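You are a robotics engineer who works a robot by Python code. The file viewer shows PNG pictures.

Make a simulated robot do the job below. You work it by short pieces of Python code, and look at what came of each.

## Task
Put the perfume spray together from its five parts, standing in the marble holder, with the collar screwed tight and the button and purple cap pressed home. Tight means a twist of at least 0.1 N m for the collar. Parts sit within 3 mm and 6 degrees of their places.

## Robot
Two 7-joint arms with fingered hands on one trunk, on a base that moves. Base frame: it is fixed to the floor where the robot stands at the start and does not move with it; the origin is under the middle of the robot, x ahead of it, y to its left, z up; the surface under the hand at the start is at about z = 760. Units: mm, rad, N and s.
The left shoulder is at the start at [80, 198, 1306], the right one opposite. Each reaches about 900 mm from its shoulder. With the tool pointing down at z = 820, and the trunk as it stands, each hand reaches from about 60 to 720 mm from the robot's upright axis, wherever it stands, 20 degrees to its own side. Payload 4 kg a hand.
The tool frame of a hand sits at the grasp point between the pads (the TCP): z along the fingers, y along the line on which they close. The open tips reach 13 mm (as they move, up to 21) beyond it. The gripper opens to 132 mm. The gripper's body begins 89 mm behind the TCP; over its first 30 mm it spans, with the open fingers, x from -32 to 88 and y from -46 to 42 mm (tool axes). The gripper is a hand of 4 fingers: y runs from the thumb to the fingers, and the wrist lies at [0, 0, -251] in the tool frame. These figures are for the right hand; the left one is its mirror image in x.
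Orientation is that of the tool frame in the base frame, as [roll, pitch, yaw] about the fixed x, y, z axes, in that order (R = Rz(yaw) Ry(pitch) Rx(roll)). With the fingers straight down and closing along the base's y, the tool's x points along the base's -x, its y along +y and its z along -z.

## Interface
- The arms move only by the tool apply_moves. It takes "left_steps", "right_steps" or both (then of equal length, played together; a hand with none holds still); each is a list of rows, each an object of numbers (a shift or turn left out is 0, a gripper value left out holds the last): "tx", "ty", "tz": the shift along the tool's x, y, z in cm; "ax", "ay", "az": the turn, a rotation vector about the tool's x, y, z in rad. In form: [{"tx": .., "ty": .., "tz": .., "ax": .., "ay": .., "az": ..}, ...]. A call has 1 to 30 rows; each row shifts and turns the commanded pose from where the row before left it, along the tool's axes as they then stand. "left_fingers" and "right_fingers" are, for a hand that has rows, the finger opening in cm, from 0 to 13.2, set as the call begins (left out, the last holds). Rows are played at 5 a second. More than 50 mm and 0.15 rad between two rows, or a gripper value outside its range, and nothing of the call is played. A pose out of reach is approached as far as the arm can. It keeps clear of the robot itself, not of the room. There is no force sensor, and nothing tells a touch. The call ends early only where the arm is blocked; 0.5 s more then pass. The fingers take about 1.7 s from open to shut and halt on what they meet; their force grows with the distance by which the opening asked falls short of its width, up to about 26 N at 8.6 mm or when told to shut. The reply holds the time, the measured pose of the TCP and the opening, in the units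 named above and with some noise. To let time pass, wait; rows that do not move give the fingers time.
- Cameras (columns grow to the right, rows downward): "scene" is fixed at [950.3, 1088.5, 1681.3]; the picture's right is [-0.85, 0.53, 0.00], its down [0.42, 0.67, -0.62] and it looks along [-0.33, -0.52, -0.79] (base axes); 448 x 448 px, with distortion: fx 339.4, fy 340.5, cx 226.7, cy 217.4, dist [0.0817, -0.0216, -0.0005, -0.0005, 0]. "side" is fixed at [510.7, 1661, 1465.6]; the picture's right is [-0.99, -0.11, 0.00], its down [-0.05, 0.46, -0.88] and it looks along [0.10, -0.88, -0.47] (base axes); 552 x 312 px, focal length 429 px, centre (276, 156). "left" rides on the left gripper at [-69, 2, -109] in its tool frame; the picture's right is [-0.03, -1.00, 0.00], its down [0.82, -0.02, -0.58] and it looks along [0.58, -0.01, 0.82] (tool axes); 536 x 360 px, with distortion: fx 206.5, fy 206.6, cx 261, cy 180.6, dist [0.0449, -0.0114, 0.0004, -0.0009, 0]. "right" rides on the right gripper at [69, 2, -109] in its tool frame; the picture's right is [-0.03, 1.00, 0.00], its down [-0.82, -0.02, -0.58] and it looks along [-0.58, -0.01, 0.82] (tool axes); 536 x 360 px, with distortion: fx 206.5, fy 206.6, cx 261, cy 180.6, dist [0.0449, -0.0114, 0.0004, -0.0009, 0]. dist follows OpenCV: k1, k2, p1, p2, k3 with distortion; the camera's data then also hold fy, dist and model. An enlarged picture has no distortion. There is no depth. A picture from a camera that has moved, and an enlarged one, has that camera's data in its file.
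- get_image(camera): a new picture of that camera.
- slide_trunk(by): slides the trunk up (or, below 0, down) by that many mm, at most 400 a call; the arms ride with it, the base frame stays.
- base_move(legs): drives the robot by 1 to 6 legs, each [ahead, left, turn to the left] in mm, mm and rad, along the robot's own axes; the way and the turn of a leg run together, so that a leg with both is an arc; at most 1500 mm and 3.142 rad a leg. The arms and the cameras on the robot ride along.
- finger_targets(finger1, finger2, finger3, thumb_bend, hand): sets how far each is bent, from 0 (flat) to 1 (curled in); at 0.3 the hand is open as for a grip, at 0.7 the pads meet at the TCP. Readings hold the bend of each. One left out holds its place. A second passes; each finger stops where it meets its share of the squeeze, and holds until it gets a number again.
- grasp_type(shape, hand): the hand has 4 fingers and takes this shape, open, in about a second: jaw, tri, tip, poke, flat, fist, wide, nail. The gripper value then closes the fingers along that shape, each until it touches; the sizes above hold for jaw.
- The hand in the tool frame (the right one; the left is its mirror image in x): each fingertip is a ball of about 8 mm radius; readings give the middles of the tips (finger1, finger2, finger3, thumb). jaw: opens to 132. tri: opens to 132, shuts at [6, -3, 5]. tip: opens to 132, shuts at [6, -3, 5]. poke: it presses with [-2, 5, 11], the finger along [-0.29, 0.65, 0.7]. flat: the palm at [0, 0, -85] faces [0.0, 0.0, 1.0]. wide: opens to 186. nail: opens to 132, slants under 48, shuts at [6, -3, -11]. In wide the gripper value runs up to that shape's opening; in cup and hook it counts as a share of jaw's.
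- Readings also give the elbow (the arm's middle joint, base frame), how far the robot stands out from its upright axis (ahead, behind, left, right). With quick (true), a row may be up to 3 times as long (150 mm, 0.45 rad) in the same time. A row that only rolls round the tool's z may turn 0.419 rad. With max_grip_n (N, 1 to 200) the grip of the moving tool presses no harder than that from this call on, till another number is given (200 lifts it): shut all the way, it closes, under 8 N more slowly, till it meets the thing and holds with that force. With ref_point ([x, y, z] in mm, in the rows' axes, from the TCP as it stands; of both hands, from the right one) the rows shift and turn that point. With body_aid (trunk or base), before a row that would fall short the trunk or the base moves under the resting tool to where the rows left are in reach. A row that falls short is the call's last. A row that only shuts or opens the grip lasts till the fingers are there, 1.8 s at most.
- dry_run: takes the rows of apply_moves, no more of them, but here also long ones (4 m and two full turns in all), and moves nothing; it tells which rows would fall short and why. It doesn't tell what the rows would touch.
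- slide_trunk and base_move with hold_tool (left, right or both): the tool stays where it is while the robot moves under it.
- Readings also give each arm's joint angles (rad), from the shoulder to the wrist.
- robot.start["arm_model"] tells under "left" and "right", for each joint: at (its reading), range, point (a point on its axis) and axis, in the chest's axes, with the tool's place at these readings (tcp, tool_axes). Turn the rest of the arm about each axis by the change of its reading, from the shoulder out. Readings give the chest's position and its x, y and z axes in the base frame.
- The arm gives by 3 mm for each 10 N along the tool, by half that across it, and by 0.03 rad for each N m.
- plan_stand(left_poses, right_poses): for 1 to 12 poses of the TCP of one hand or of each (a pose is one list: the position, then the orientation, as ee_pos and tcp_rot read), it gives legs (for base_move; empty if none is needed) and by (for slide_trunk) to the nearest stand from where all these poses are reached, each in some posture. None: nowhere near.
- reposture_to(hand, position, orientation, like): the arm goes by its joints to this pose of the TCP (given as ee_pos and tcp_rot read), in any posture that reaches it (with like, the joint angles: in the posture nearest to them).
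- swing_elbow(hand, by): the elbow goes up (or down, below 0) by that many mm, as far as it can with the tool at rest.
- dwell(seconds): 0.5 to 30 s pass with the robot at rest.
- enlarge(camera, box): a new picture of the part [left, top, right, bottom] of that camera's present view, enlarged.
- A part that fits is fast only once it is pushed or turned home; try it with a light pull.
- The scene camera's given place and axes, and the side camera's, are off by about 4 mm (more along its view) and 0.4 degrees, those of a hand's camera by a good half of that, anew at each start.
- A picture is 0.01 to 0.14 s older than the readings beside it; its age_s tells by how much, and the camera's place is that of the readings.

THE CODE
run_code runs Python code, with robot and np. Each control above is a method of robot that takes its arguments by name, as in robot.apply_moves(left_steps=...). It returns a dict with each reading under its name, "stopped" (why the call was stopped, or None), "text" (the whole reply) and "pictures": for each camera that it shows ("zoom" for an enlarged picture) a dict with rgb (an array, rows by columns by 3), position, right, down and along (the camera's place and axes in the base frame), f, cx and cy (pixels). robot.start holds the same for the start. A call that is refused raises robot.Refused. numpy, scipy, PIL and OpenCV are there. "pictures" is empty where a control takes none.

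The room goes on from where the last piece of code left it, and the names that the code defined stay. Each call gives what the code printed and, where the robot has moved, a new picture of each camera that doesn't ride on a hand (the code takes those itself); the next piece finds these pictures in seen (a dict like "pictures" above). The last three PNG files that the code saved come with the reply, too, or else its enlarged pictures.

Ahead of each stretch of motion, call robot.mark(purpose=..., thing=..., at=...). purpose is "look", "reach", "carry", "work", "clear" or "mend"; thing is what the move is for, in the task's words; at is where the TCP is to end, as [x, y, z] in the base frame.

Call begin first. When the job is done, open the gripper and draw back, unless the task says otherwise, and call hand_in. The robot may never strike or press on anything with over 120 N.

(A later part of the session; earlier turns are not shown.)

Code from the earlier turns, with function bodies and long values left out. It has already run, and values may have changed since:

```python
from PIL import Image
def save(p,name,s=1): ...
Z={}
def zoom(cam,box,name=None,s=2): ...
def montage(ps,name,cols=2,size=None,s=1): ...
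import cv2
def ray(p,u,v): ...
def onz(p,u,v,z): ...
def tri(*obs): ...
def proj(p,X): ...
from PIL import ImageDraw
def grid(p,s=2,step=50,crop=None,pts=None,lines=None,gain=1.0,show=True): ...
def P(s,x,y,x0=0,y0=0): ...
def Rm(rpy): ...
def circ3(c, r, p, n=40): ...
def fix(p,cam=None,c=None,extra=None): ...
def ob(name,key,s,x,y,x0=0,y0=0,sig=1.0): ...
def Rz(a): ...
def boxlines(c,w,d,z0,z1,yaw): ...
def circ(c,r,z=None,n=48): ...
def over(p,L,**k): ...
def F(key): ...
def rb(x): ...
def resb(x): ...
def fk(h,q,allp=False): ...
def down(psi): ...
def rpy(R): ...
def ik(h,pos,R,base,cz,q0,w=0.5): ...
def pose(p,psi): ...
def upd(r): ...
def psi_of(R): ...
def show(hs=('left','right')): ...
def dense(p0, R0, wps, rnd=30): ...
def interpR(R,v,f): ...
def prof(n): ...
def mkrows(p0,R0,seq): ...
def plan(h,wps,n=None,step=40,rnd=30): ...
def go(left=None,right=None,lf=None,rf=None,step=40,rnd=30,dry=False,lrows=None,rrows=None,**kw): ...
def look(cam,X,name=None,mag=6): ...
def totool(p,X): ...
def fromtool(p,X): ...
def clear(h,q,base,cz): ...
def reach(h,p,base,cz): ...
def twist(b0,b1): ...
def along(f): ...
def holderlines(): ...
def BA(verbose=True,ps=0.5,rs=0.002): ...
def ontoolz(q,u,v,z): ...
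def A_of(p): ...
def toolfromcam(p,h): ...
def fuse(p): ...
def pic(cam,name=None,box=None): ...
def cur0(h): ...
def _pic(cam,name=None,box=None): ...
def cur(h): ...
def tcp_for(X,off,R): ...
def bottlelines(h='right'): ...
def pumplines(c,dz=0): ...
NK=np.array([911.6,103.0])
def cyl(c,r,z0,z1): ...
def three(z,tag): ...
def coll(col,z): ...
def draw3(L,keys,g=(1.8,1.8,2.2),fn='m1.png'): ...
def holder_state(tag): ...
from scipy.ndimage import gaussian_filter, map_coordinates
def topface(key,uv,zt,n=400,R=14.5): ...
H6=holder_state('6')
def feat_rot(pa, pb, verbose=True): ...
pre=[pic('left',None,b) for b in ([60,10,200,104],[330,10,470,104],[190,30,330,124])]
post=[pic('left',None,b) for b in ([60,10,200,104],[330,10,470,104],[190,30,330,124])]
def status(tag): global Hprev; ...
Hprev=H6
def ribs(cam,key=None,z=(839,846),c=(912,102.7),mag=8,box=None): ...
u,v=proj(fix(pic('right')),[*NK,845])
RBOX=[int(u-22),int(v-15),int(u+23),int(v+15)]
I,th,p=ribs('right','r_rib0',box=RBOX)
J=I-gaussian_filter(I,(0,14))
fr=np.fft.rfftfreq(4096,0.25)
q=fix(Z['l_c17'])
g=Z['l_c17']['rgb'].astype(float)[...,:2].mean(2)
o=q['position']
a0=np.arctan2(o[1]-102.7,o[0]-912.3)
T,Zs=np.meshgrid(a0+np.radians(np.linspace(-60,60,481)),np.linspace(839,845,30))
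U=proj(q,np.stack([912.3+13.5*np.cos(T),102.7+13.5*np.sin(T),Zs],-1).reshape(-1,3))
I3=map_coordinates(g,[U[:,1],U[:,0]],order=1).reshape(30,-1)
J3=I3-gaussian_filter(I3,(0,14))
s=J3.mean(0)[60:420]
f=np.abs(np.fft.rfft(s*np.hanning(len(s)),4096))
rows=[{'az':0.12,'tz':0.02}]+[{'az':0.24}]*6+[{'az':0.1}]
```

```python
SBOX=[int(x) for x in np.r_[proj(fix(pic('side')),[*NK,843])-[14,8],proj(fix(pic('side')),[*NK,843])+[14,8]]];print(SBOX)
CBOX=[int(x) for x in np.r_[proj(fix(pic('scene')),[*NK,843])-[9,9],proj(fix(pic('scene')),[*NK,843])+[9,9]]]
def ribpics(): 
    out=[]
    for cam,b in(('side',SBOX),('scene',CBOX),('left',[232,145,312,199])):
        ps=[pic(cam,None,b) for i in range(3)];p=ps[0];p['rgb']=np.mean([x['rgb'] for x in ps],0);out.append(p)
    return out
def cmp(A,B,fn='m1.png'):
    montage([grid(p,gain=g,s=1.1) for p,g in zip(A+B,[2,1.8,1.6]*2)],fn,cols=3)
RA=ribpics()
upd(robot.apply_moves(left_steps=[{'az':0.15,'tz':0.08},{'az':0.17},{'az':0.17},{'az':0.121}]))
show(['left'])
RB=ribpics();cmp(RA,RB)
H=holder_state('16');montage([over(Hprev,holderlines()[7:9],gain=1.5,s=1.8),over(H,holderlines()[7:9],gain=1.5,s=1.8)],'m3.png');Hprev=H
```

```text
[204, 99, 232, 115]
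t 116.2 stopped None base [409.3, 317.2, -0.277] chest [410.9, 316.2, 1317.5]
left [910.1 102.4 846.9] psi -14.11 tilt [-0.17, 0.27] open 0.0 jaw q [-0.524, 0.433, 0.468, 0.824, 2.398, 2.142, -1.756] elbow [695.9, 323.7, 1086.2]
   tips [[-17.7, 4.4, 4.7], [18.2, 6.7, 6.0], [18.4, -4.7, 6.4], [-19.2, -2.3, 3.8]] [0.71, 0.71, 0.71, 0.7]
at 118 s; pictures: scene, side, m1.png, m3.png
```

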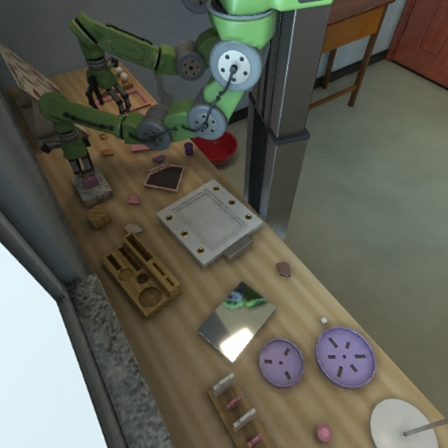

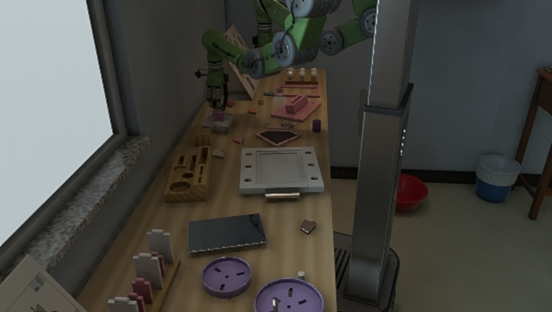

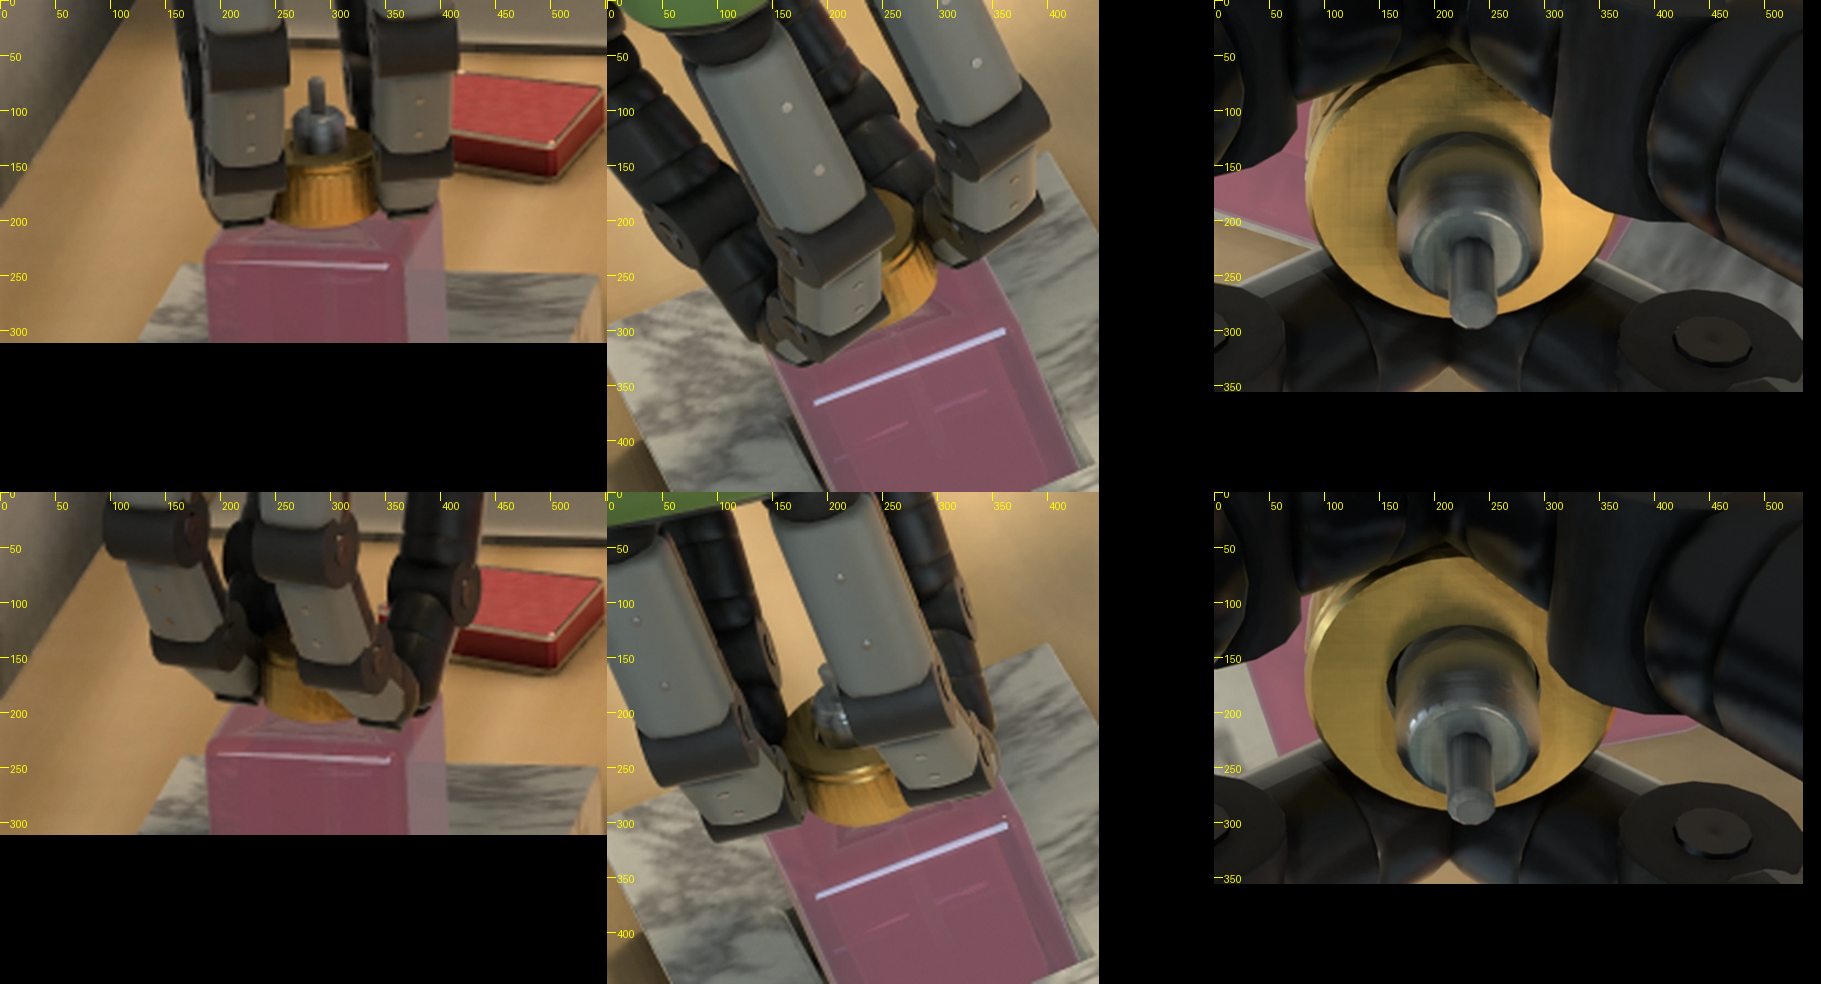

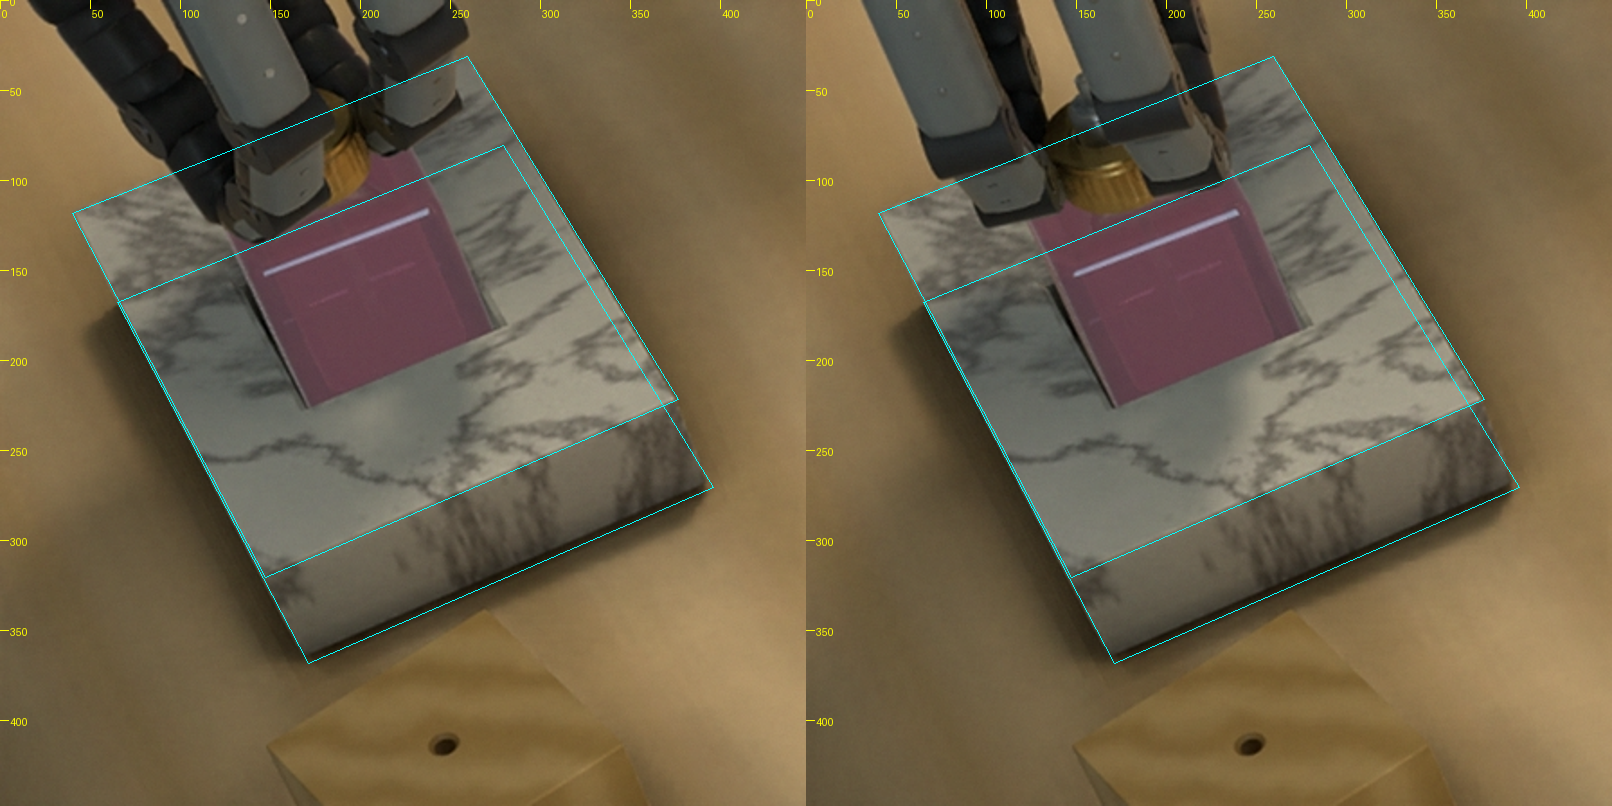

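```python
def unwrap(p,c,z,a0,span=70):
    q=fix(p);th=np.radians(a0+np.linspace(-span,span,int(span*8)+1));zs=np.linspace(*z,40)
    T,Zs=np.meshgrid(th,zs);U=proj(q,np.stack([c[0]+13.5*np.cos(T),c[1]+13.5*np.sin(T),Zs],-1).reshape(-1,3))
    g=p['rgb'].astype(float)[...,:2].mean(2);return map_coordinates(g,[U[:,1],U[:,0]],order=3).reshape(40,-1),np.degrees(th)
ims=[]
for nm,p,c in [('A side',RA[0],(911.4,102.3)),('B side',RB[0],(911.1,102.3)),('A scene',RA[1],(911.4,102.3)),('B scene',RB[1],(911.1,102.3))]:
    I,th=unwrap(p,c,(848,835),95);J=(I-gaussian_filter(I,(0,16)))/gaussian_filter(I,(0,16))
    im=Image.fromarray(np.clip(128+J*900,0,255).astype(np.uint8)).resize((1683,160)).convert('RGB');d=ImageDraw.Draw(im)
    for a in range(30,170,10): x=(a-25)*12;d.line([(x,0),(x,12)],fill=(255,255,0));d.text((x+2,2),str(a),fill=(255,255,0))
    d.text((5,140),nm,fill=(255,0,0));ims.append(im)
montage(ims,'m1.png',cols=1)
montage([over(p,coll(c,849),gain=2,s=3,crop=(190,90,400,260)) for p,c in((RA[0],(911.4,102.3)),(RB[0],(911.1,102.3)))]+[grid(p,gain=1.8,s=2,crop=(60,30,380,320)) for p in (RA[2],RB[2])],'m2.png')
```

```text
at 118 s; pictures: m1.png, m2.png
```

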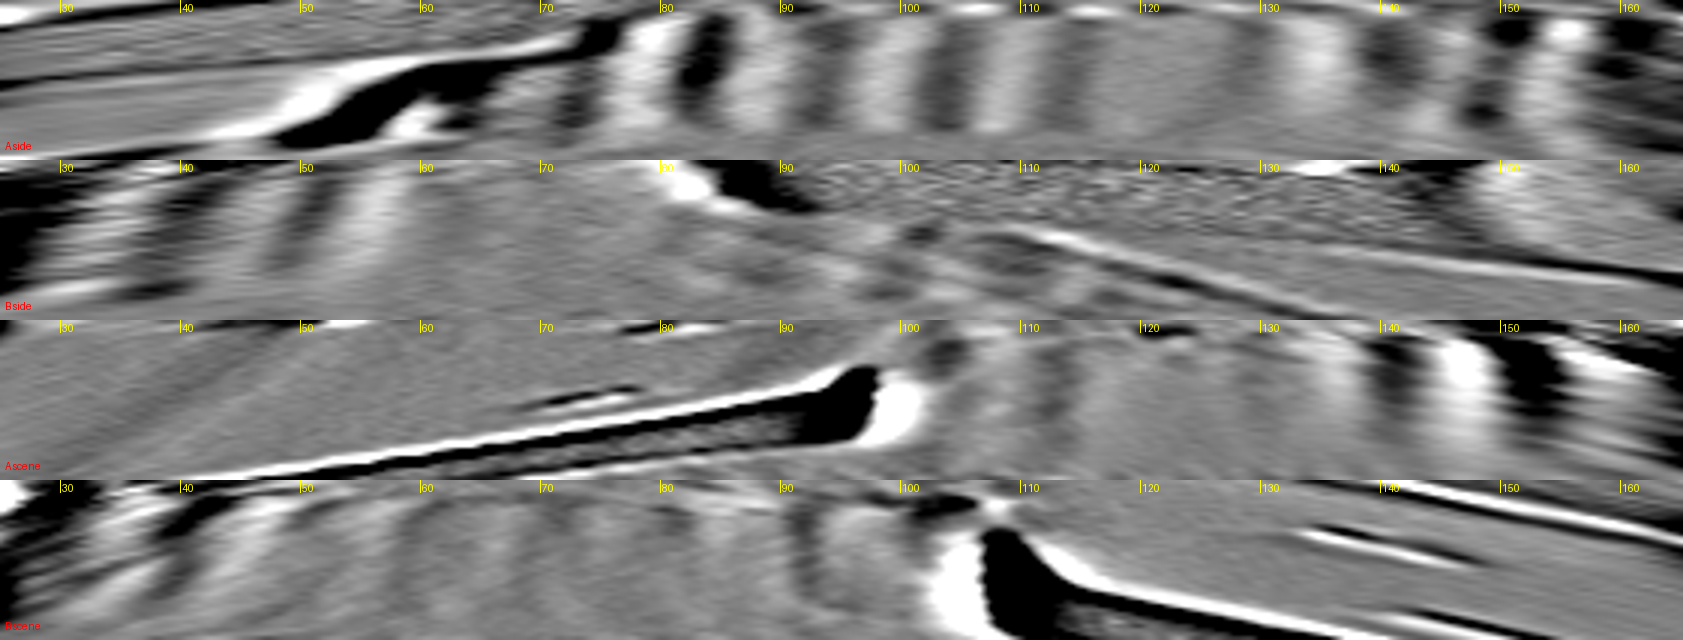

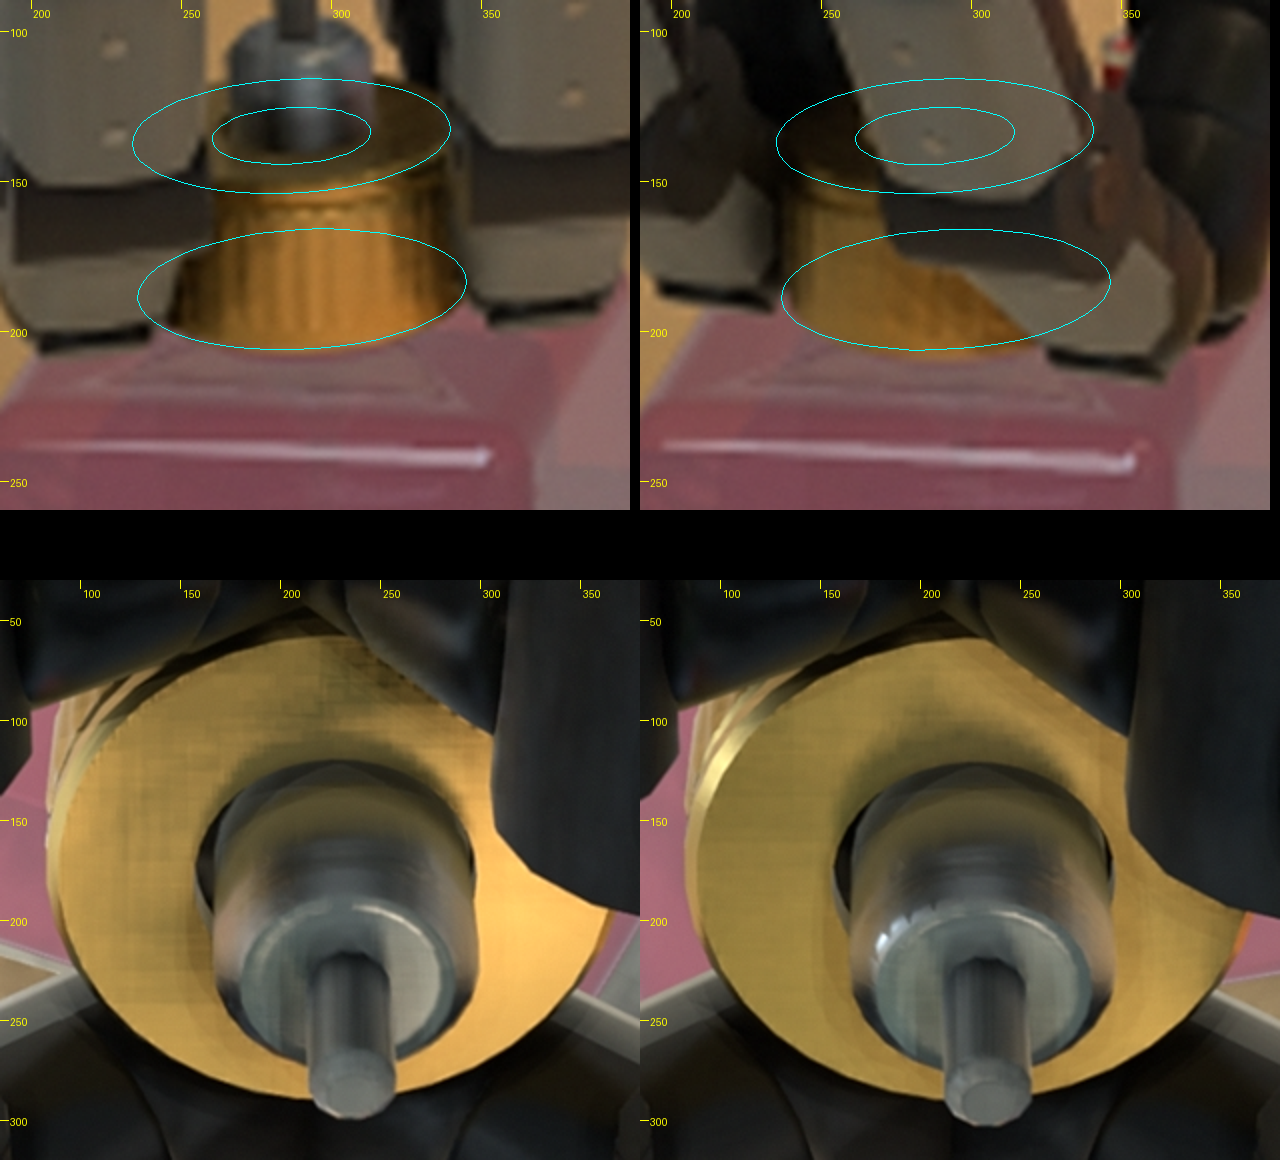

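```python
upd(robot.apply_moves(left_steps=[{'az':0.14,'tz':0.04},{'az':0.22},{'az':0.22},{'az':0.22},{'az':0.22},{'az':0.1145}]))
show(['left'])
RC=ribpics();cmp(RB,RC)
montage([grid(p,gain=1.8,s=2.4,crop=(60,30,380,320)) for p in (RB[2],RC[2])],'m2.png')
H=holder_state('17');montage([over(Hprev,holderlines()[7:9],gain=1.5,s=1.8),over(H,holderlines()[7:9],gain=1.5,s=1.8)],'m3.png');Hprev=H
```

```text
t 122.6 stopped None base [409.3, 317.2, -0.277] chest [410.6, 316.7, 1317.5]
left [912.1 101.9 846.6] psi -79.33 tilt [0.32, 0.08] open 0.0 jaw q [-0.525, 0.391, 0.592, 0.709, 2.429, 2.082, -2.861] elbow [696.2, 323.2, 1099.2]
   tips [[-18.3, 8.1, 6.1], [18.2, 5.4, 5.3], [17.8, -6.0, 5.8], [-19.3, 1.6, 2.1]] [0.7, 0.71, 0.71, 0.7]
at 123 s; pictures: scene, side, m1.png, m2.png, m3.png
```

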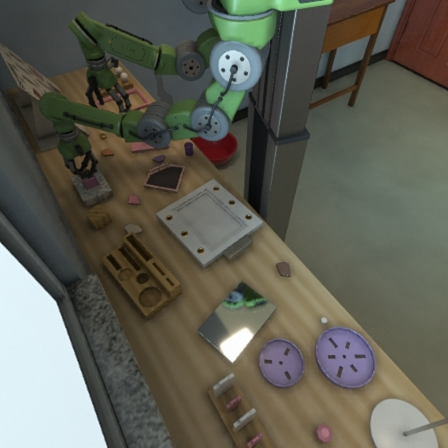

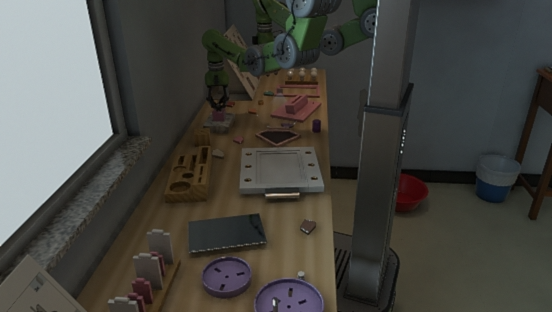

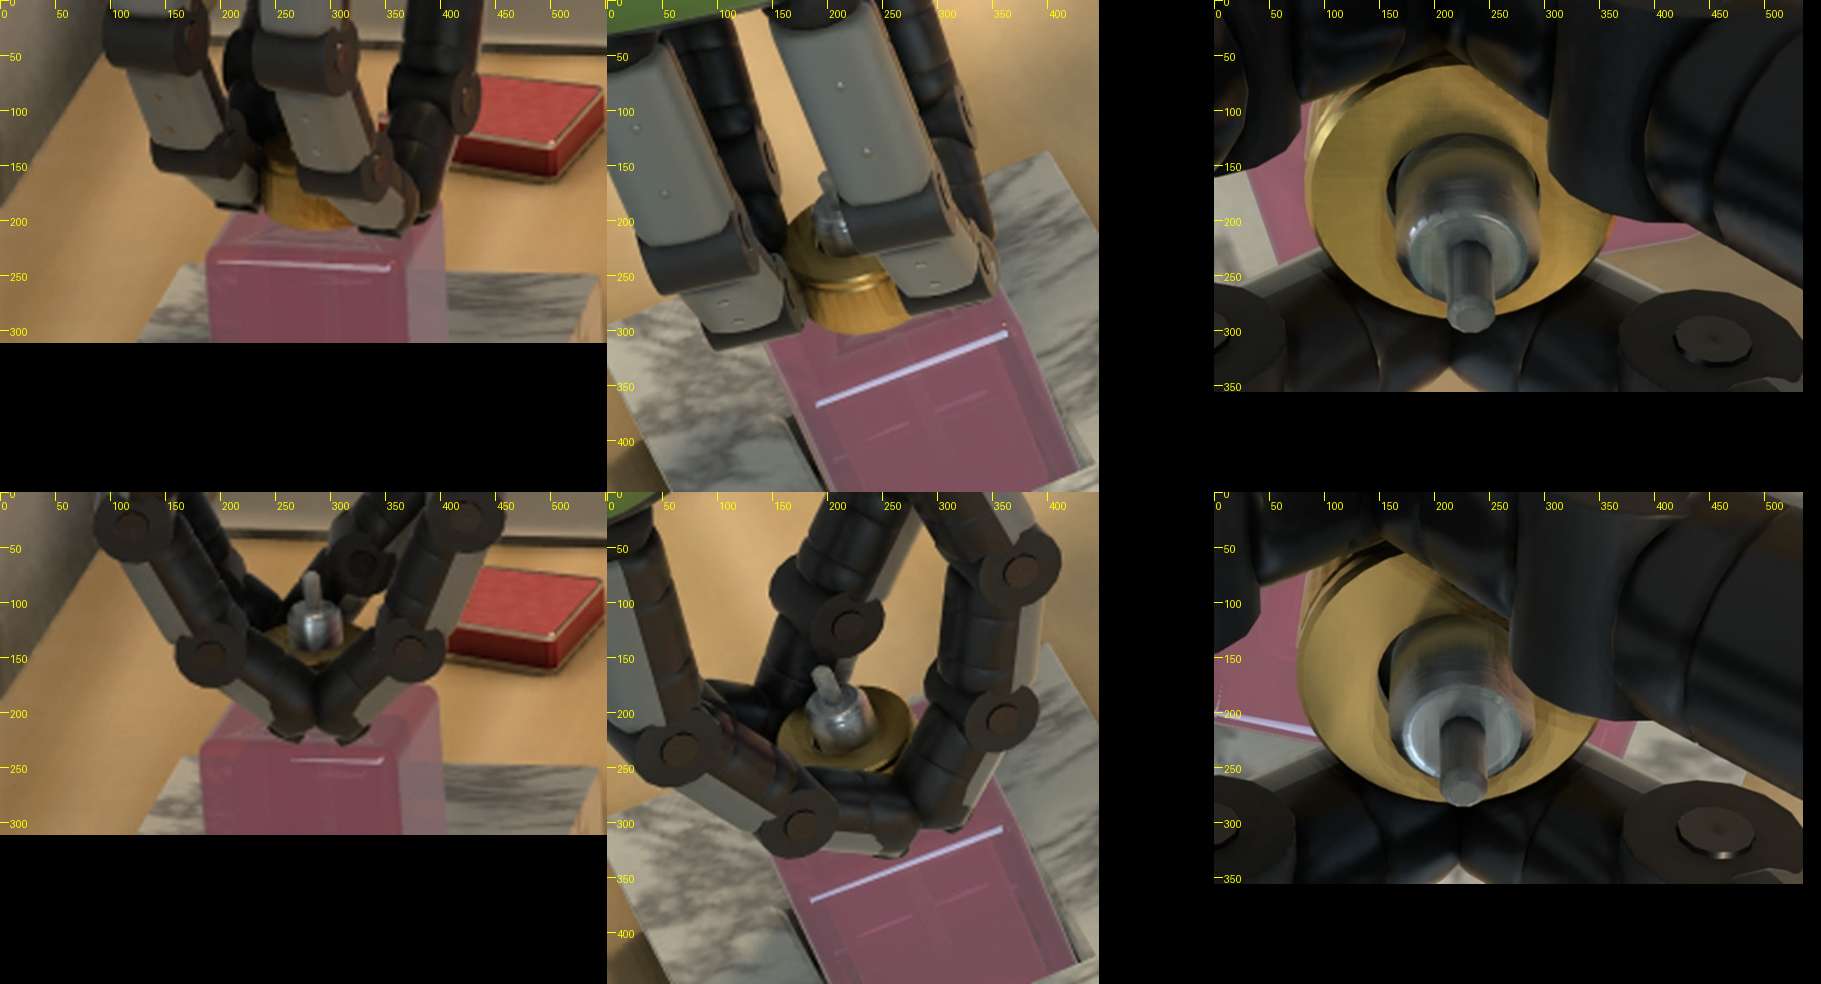

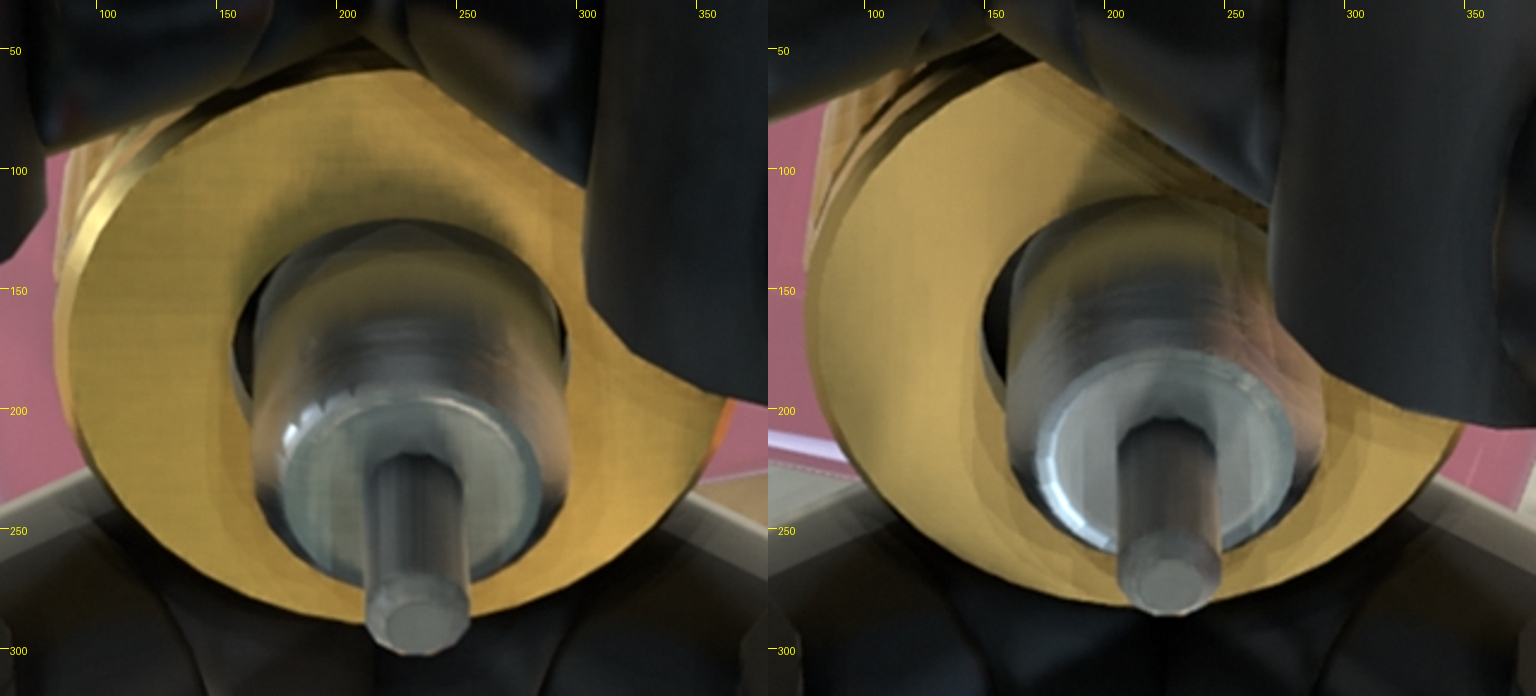

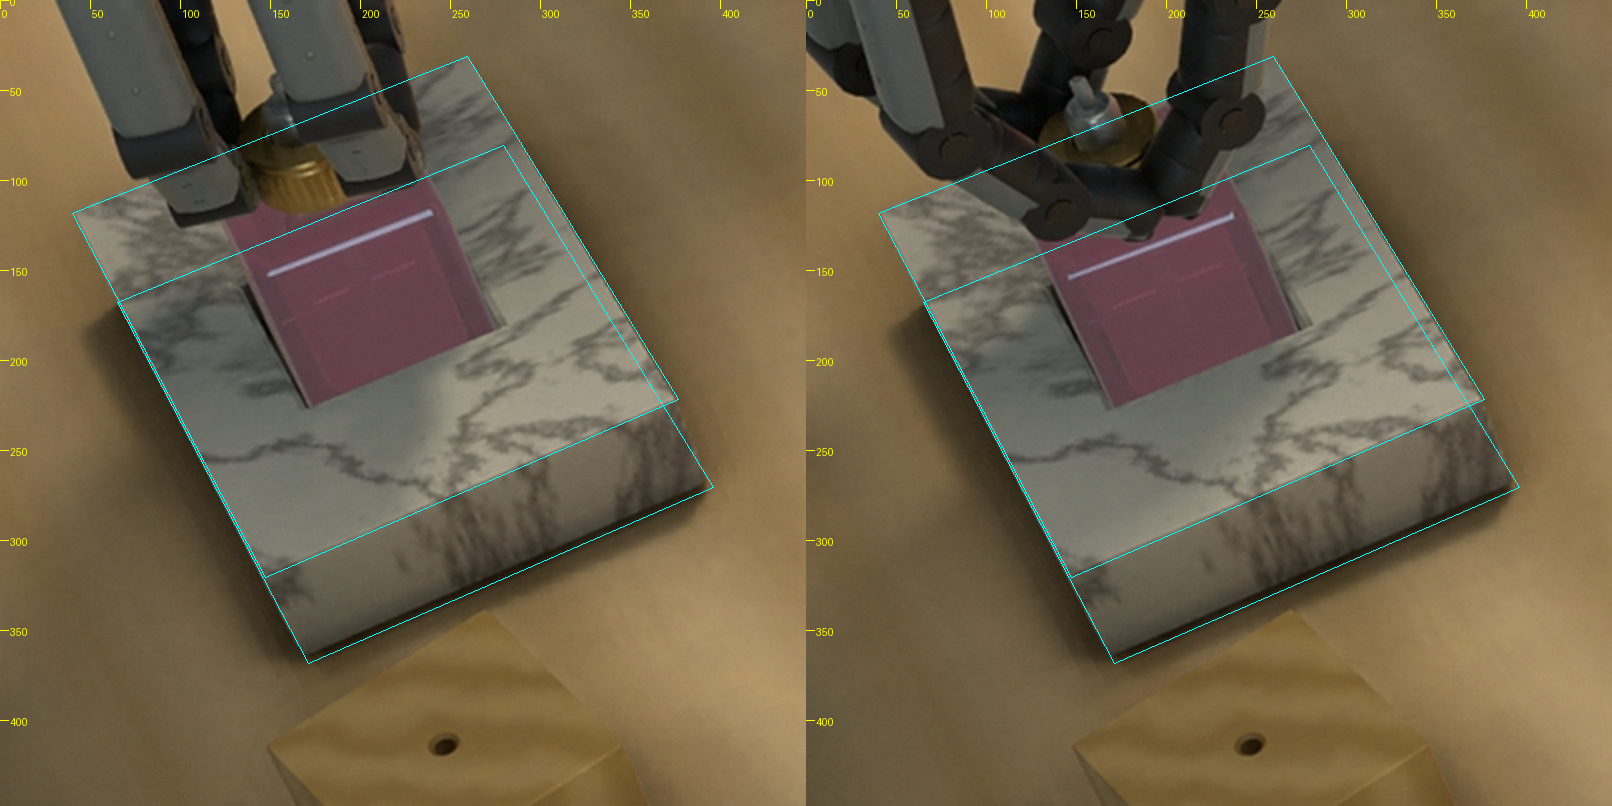

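```python
def avgpic(cam,b,n=3):
    ps=[pic(cam,None,b) for i in range(n)];p=ps[0];p['rgb']=np.mean([x['rgb'] for x in ps],0);return p
def plane_img(p,q,zp,xs,ys):
    X,Y=np.meshgrid(xs,ys);U=proj(q,np.stack([X,Y,0*X+zp],-1).reshape(-1,3));g=p['rgb'].astype(float).mean(2)
    I=map_coordinates(g,[U[:,1],U[:,0]],order=1,cval=np.nan).reshape(X.shape);return I
def twist_meas(pa,pb):
    # hand turn between two pictures, from the marble top (z=791.7); + = the hand turned anticlockwise
    q=fix(pa);xs=np.arange(860,965,0.2);ys=np.arange(30,175,0.2)
    A=plane_img(pa,q,791.7,xs,ys);B=plane_img(pb,q,791.7,xs,ys)
    X,Y=np.meshgrid(xs,ys);m=np.isfinite(A)&np.isfinite(B)&(X>866)&(X<957)&(Y>37)&(Y<168)&((abs(X-911.5)>30)|(abs(Y-103)>30))
    def sat(p): 
        U=proj(q,np.stack([X,Y,0*X+791.7],-1).reshape(-1,3));r=p['rgb'].astype(float)
        return map_coordinates(r[...,0]-r[...,1],[U[:,1],U[:,0]],order=1).reshape(X.shape)
    m&=(sat(pa)<8)&(sat(pb)<8)&(A>38)&(B>38)
    m=cv2.erode(m.astype(np.uint8),np.ones((21,21)))
    def hp(I): I=np.nan_to_num(I,nan=70);return (gaussian_filter(I,1)/gaussian_filter(I,12)).astype(np.float32)
    W=np.eye(2,3,dtype=np.float32)
    cc,W=cv2.findTransformECC(hp(A),hp(B),W,cv2.MOTION_EUCLIDEAN,(3,200,1e-8),m,1)
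    c=np.array([(911.5-860)/.2,(103-30)/.2,1]);return -np.degrees(np.arctan2(W[1,0],W[0,0])),(W@c-c[:2])*0.2,cc,int(m.sum())
BX=[170,10,370,144]
print('earlier release',twist_meas(pre[2],post[2]))
pa=avgpic('left',BX)
upd(robot.apply_moves(left_steps=[{'tx':0}]*2,left_fingers=3.2))
pb=avgpic('left',BX)
print('now',twist_meas(pa,pb));show(['left'])
RD=ribpics();cmp(RC,RD)
```

```text
earlier release (np.float32(-0.0194118), array([0.1, 0.1]), 0.9890006869831905, 70386)
now (np.float32(-0.3587964), array([0.5, 0.4]), 0.9719345495942147, 78736)
t 123.9 stopped None base [409.2, 317.2, -0.277] chest [410.8, 316.0, 1317.5]
left [911.2 101.8 846.1] psi -79.16 tilt [0.18, 0.15] open 31.9 jaw q [-0.525, 0.391, 0.59, 0.709, 2.429, 2.082, -2.857] elbow [694.0, 322.5, 1096.9]
   tips [[-17.5, 25.3, 5.0], [17.4, 24.3, 4.9], [18.1, -24.1, 4.7], [-17.8, -23.7, 6.1]] [0.6, 0.6, 0.6, 0.61]
at 124 s; pictures: scene, side, m1.png
```

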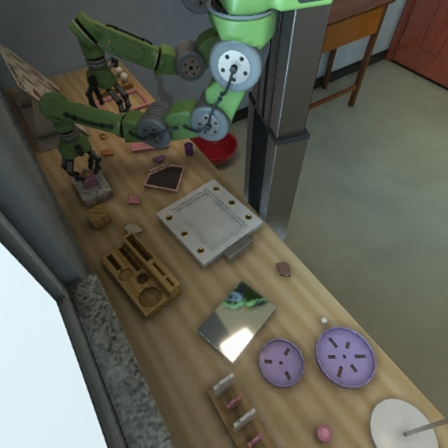

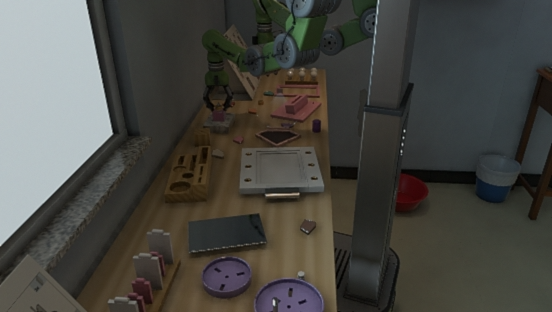

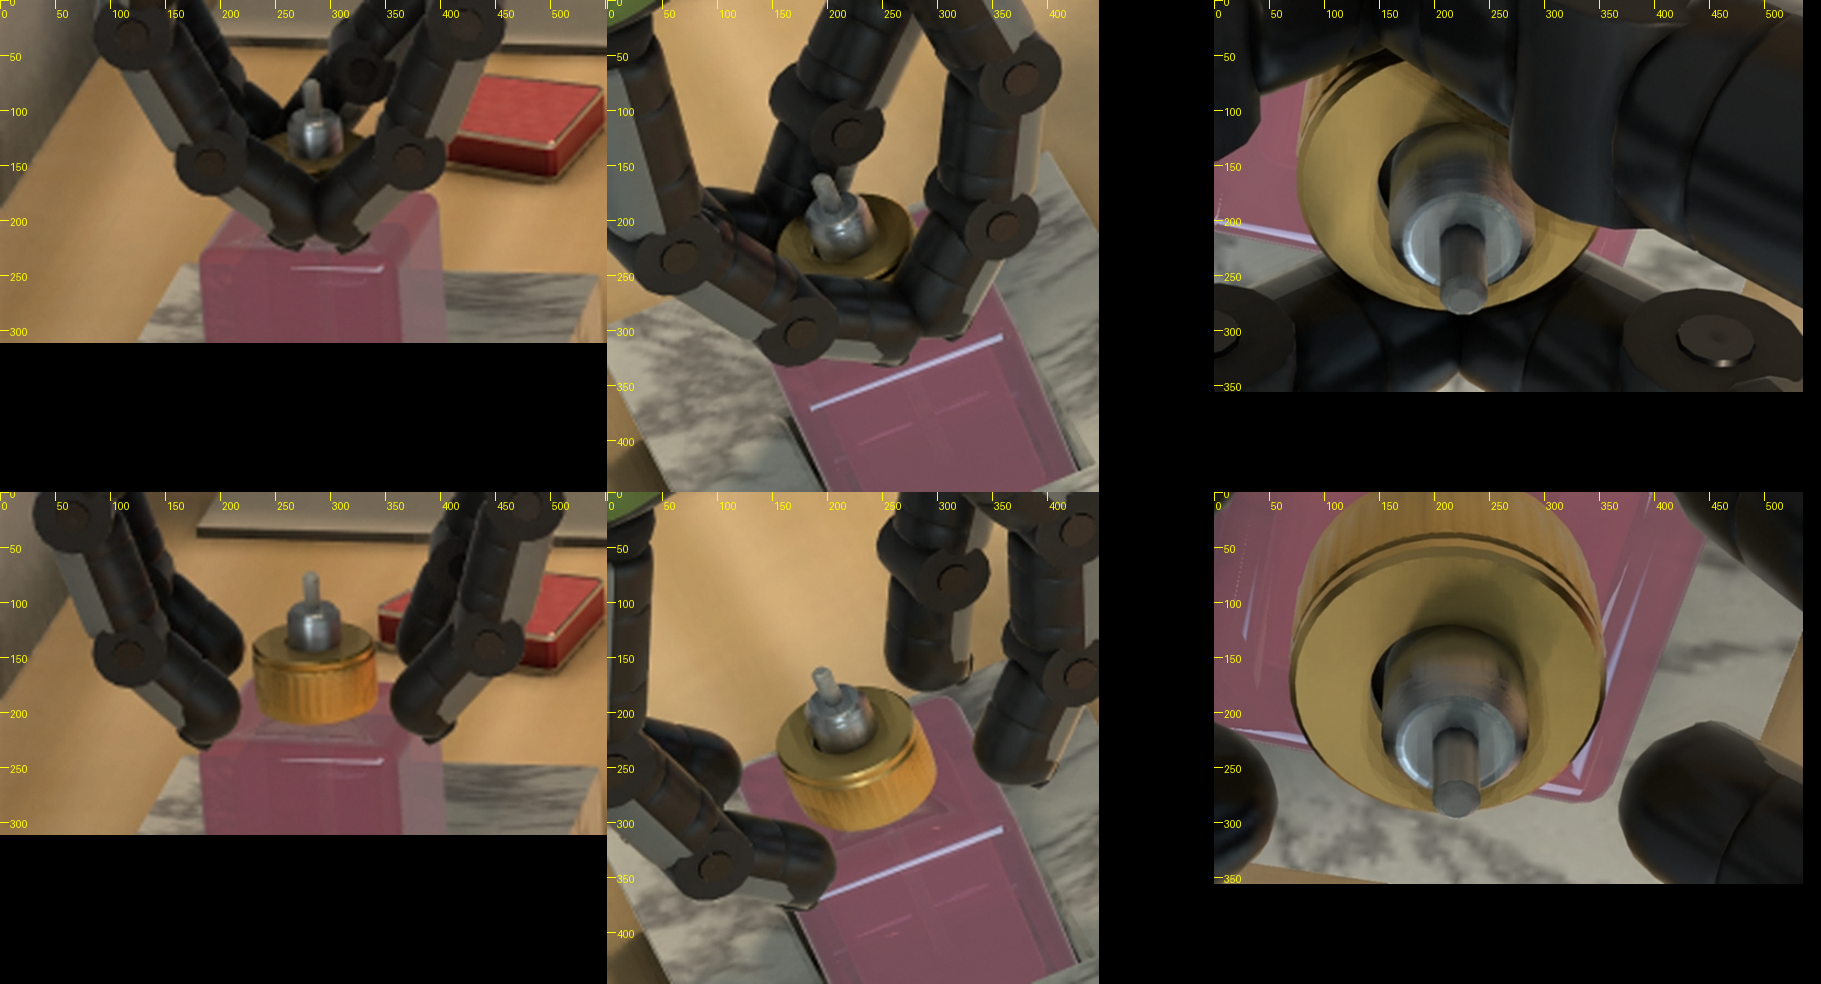

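```python
upd(robot.apply_moves(left_steps=[{'tz':-0.34,'az':-0.12},{'az':-0.35},{'az':-0.35},{'az':-0.15}]))
upd(robot.apply_moves(left_steps=[{'ty':0.03}]+[{'tx':0}]*3+[{'az':0.1}]+[{'az':0.15}]*4+[{'az':0.085}],left_fingers=0,max_grip_n=20))
show(['left'])
pa=avgpic('left',BX);RE=ribpics();cmp(RD,RE)
H=holder_state('18');montage([over(Hprev,holderlines()[7:9],gain=1.5,s=1.8),over(H,holderlines()[7:9],gain=1.5,s=1.8)],'m3.png');Hprev=H
```

```text
t 129.0 stopped None base [409.2, 317.2, -0.277] chest [410.6, 316.3, 1317.5]
left [910.6 101.1 849.1] psi -68.49 tilt [0.09, 0.12] open 0.0 jaw q [-0.525, 0.396, 0.583, 0.723, 2.421, 2.101, -2.679] elbow [694.0, 326.4, 1096.8]
   tips [[-17.1, 7.6, 3.7], [18.1, 1.7, 3.4], [18.7, -4.6, 4.9], [-19.3, 2.0, -0.6]] [0.71, 0.73, 0.72, 0.76]
at 129 s; pictures: scene, side, m1.png, m3.png
```

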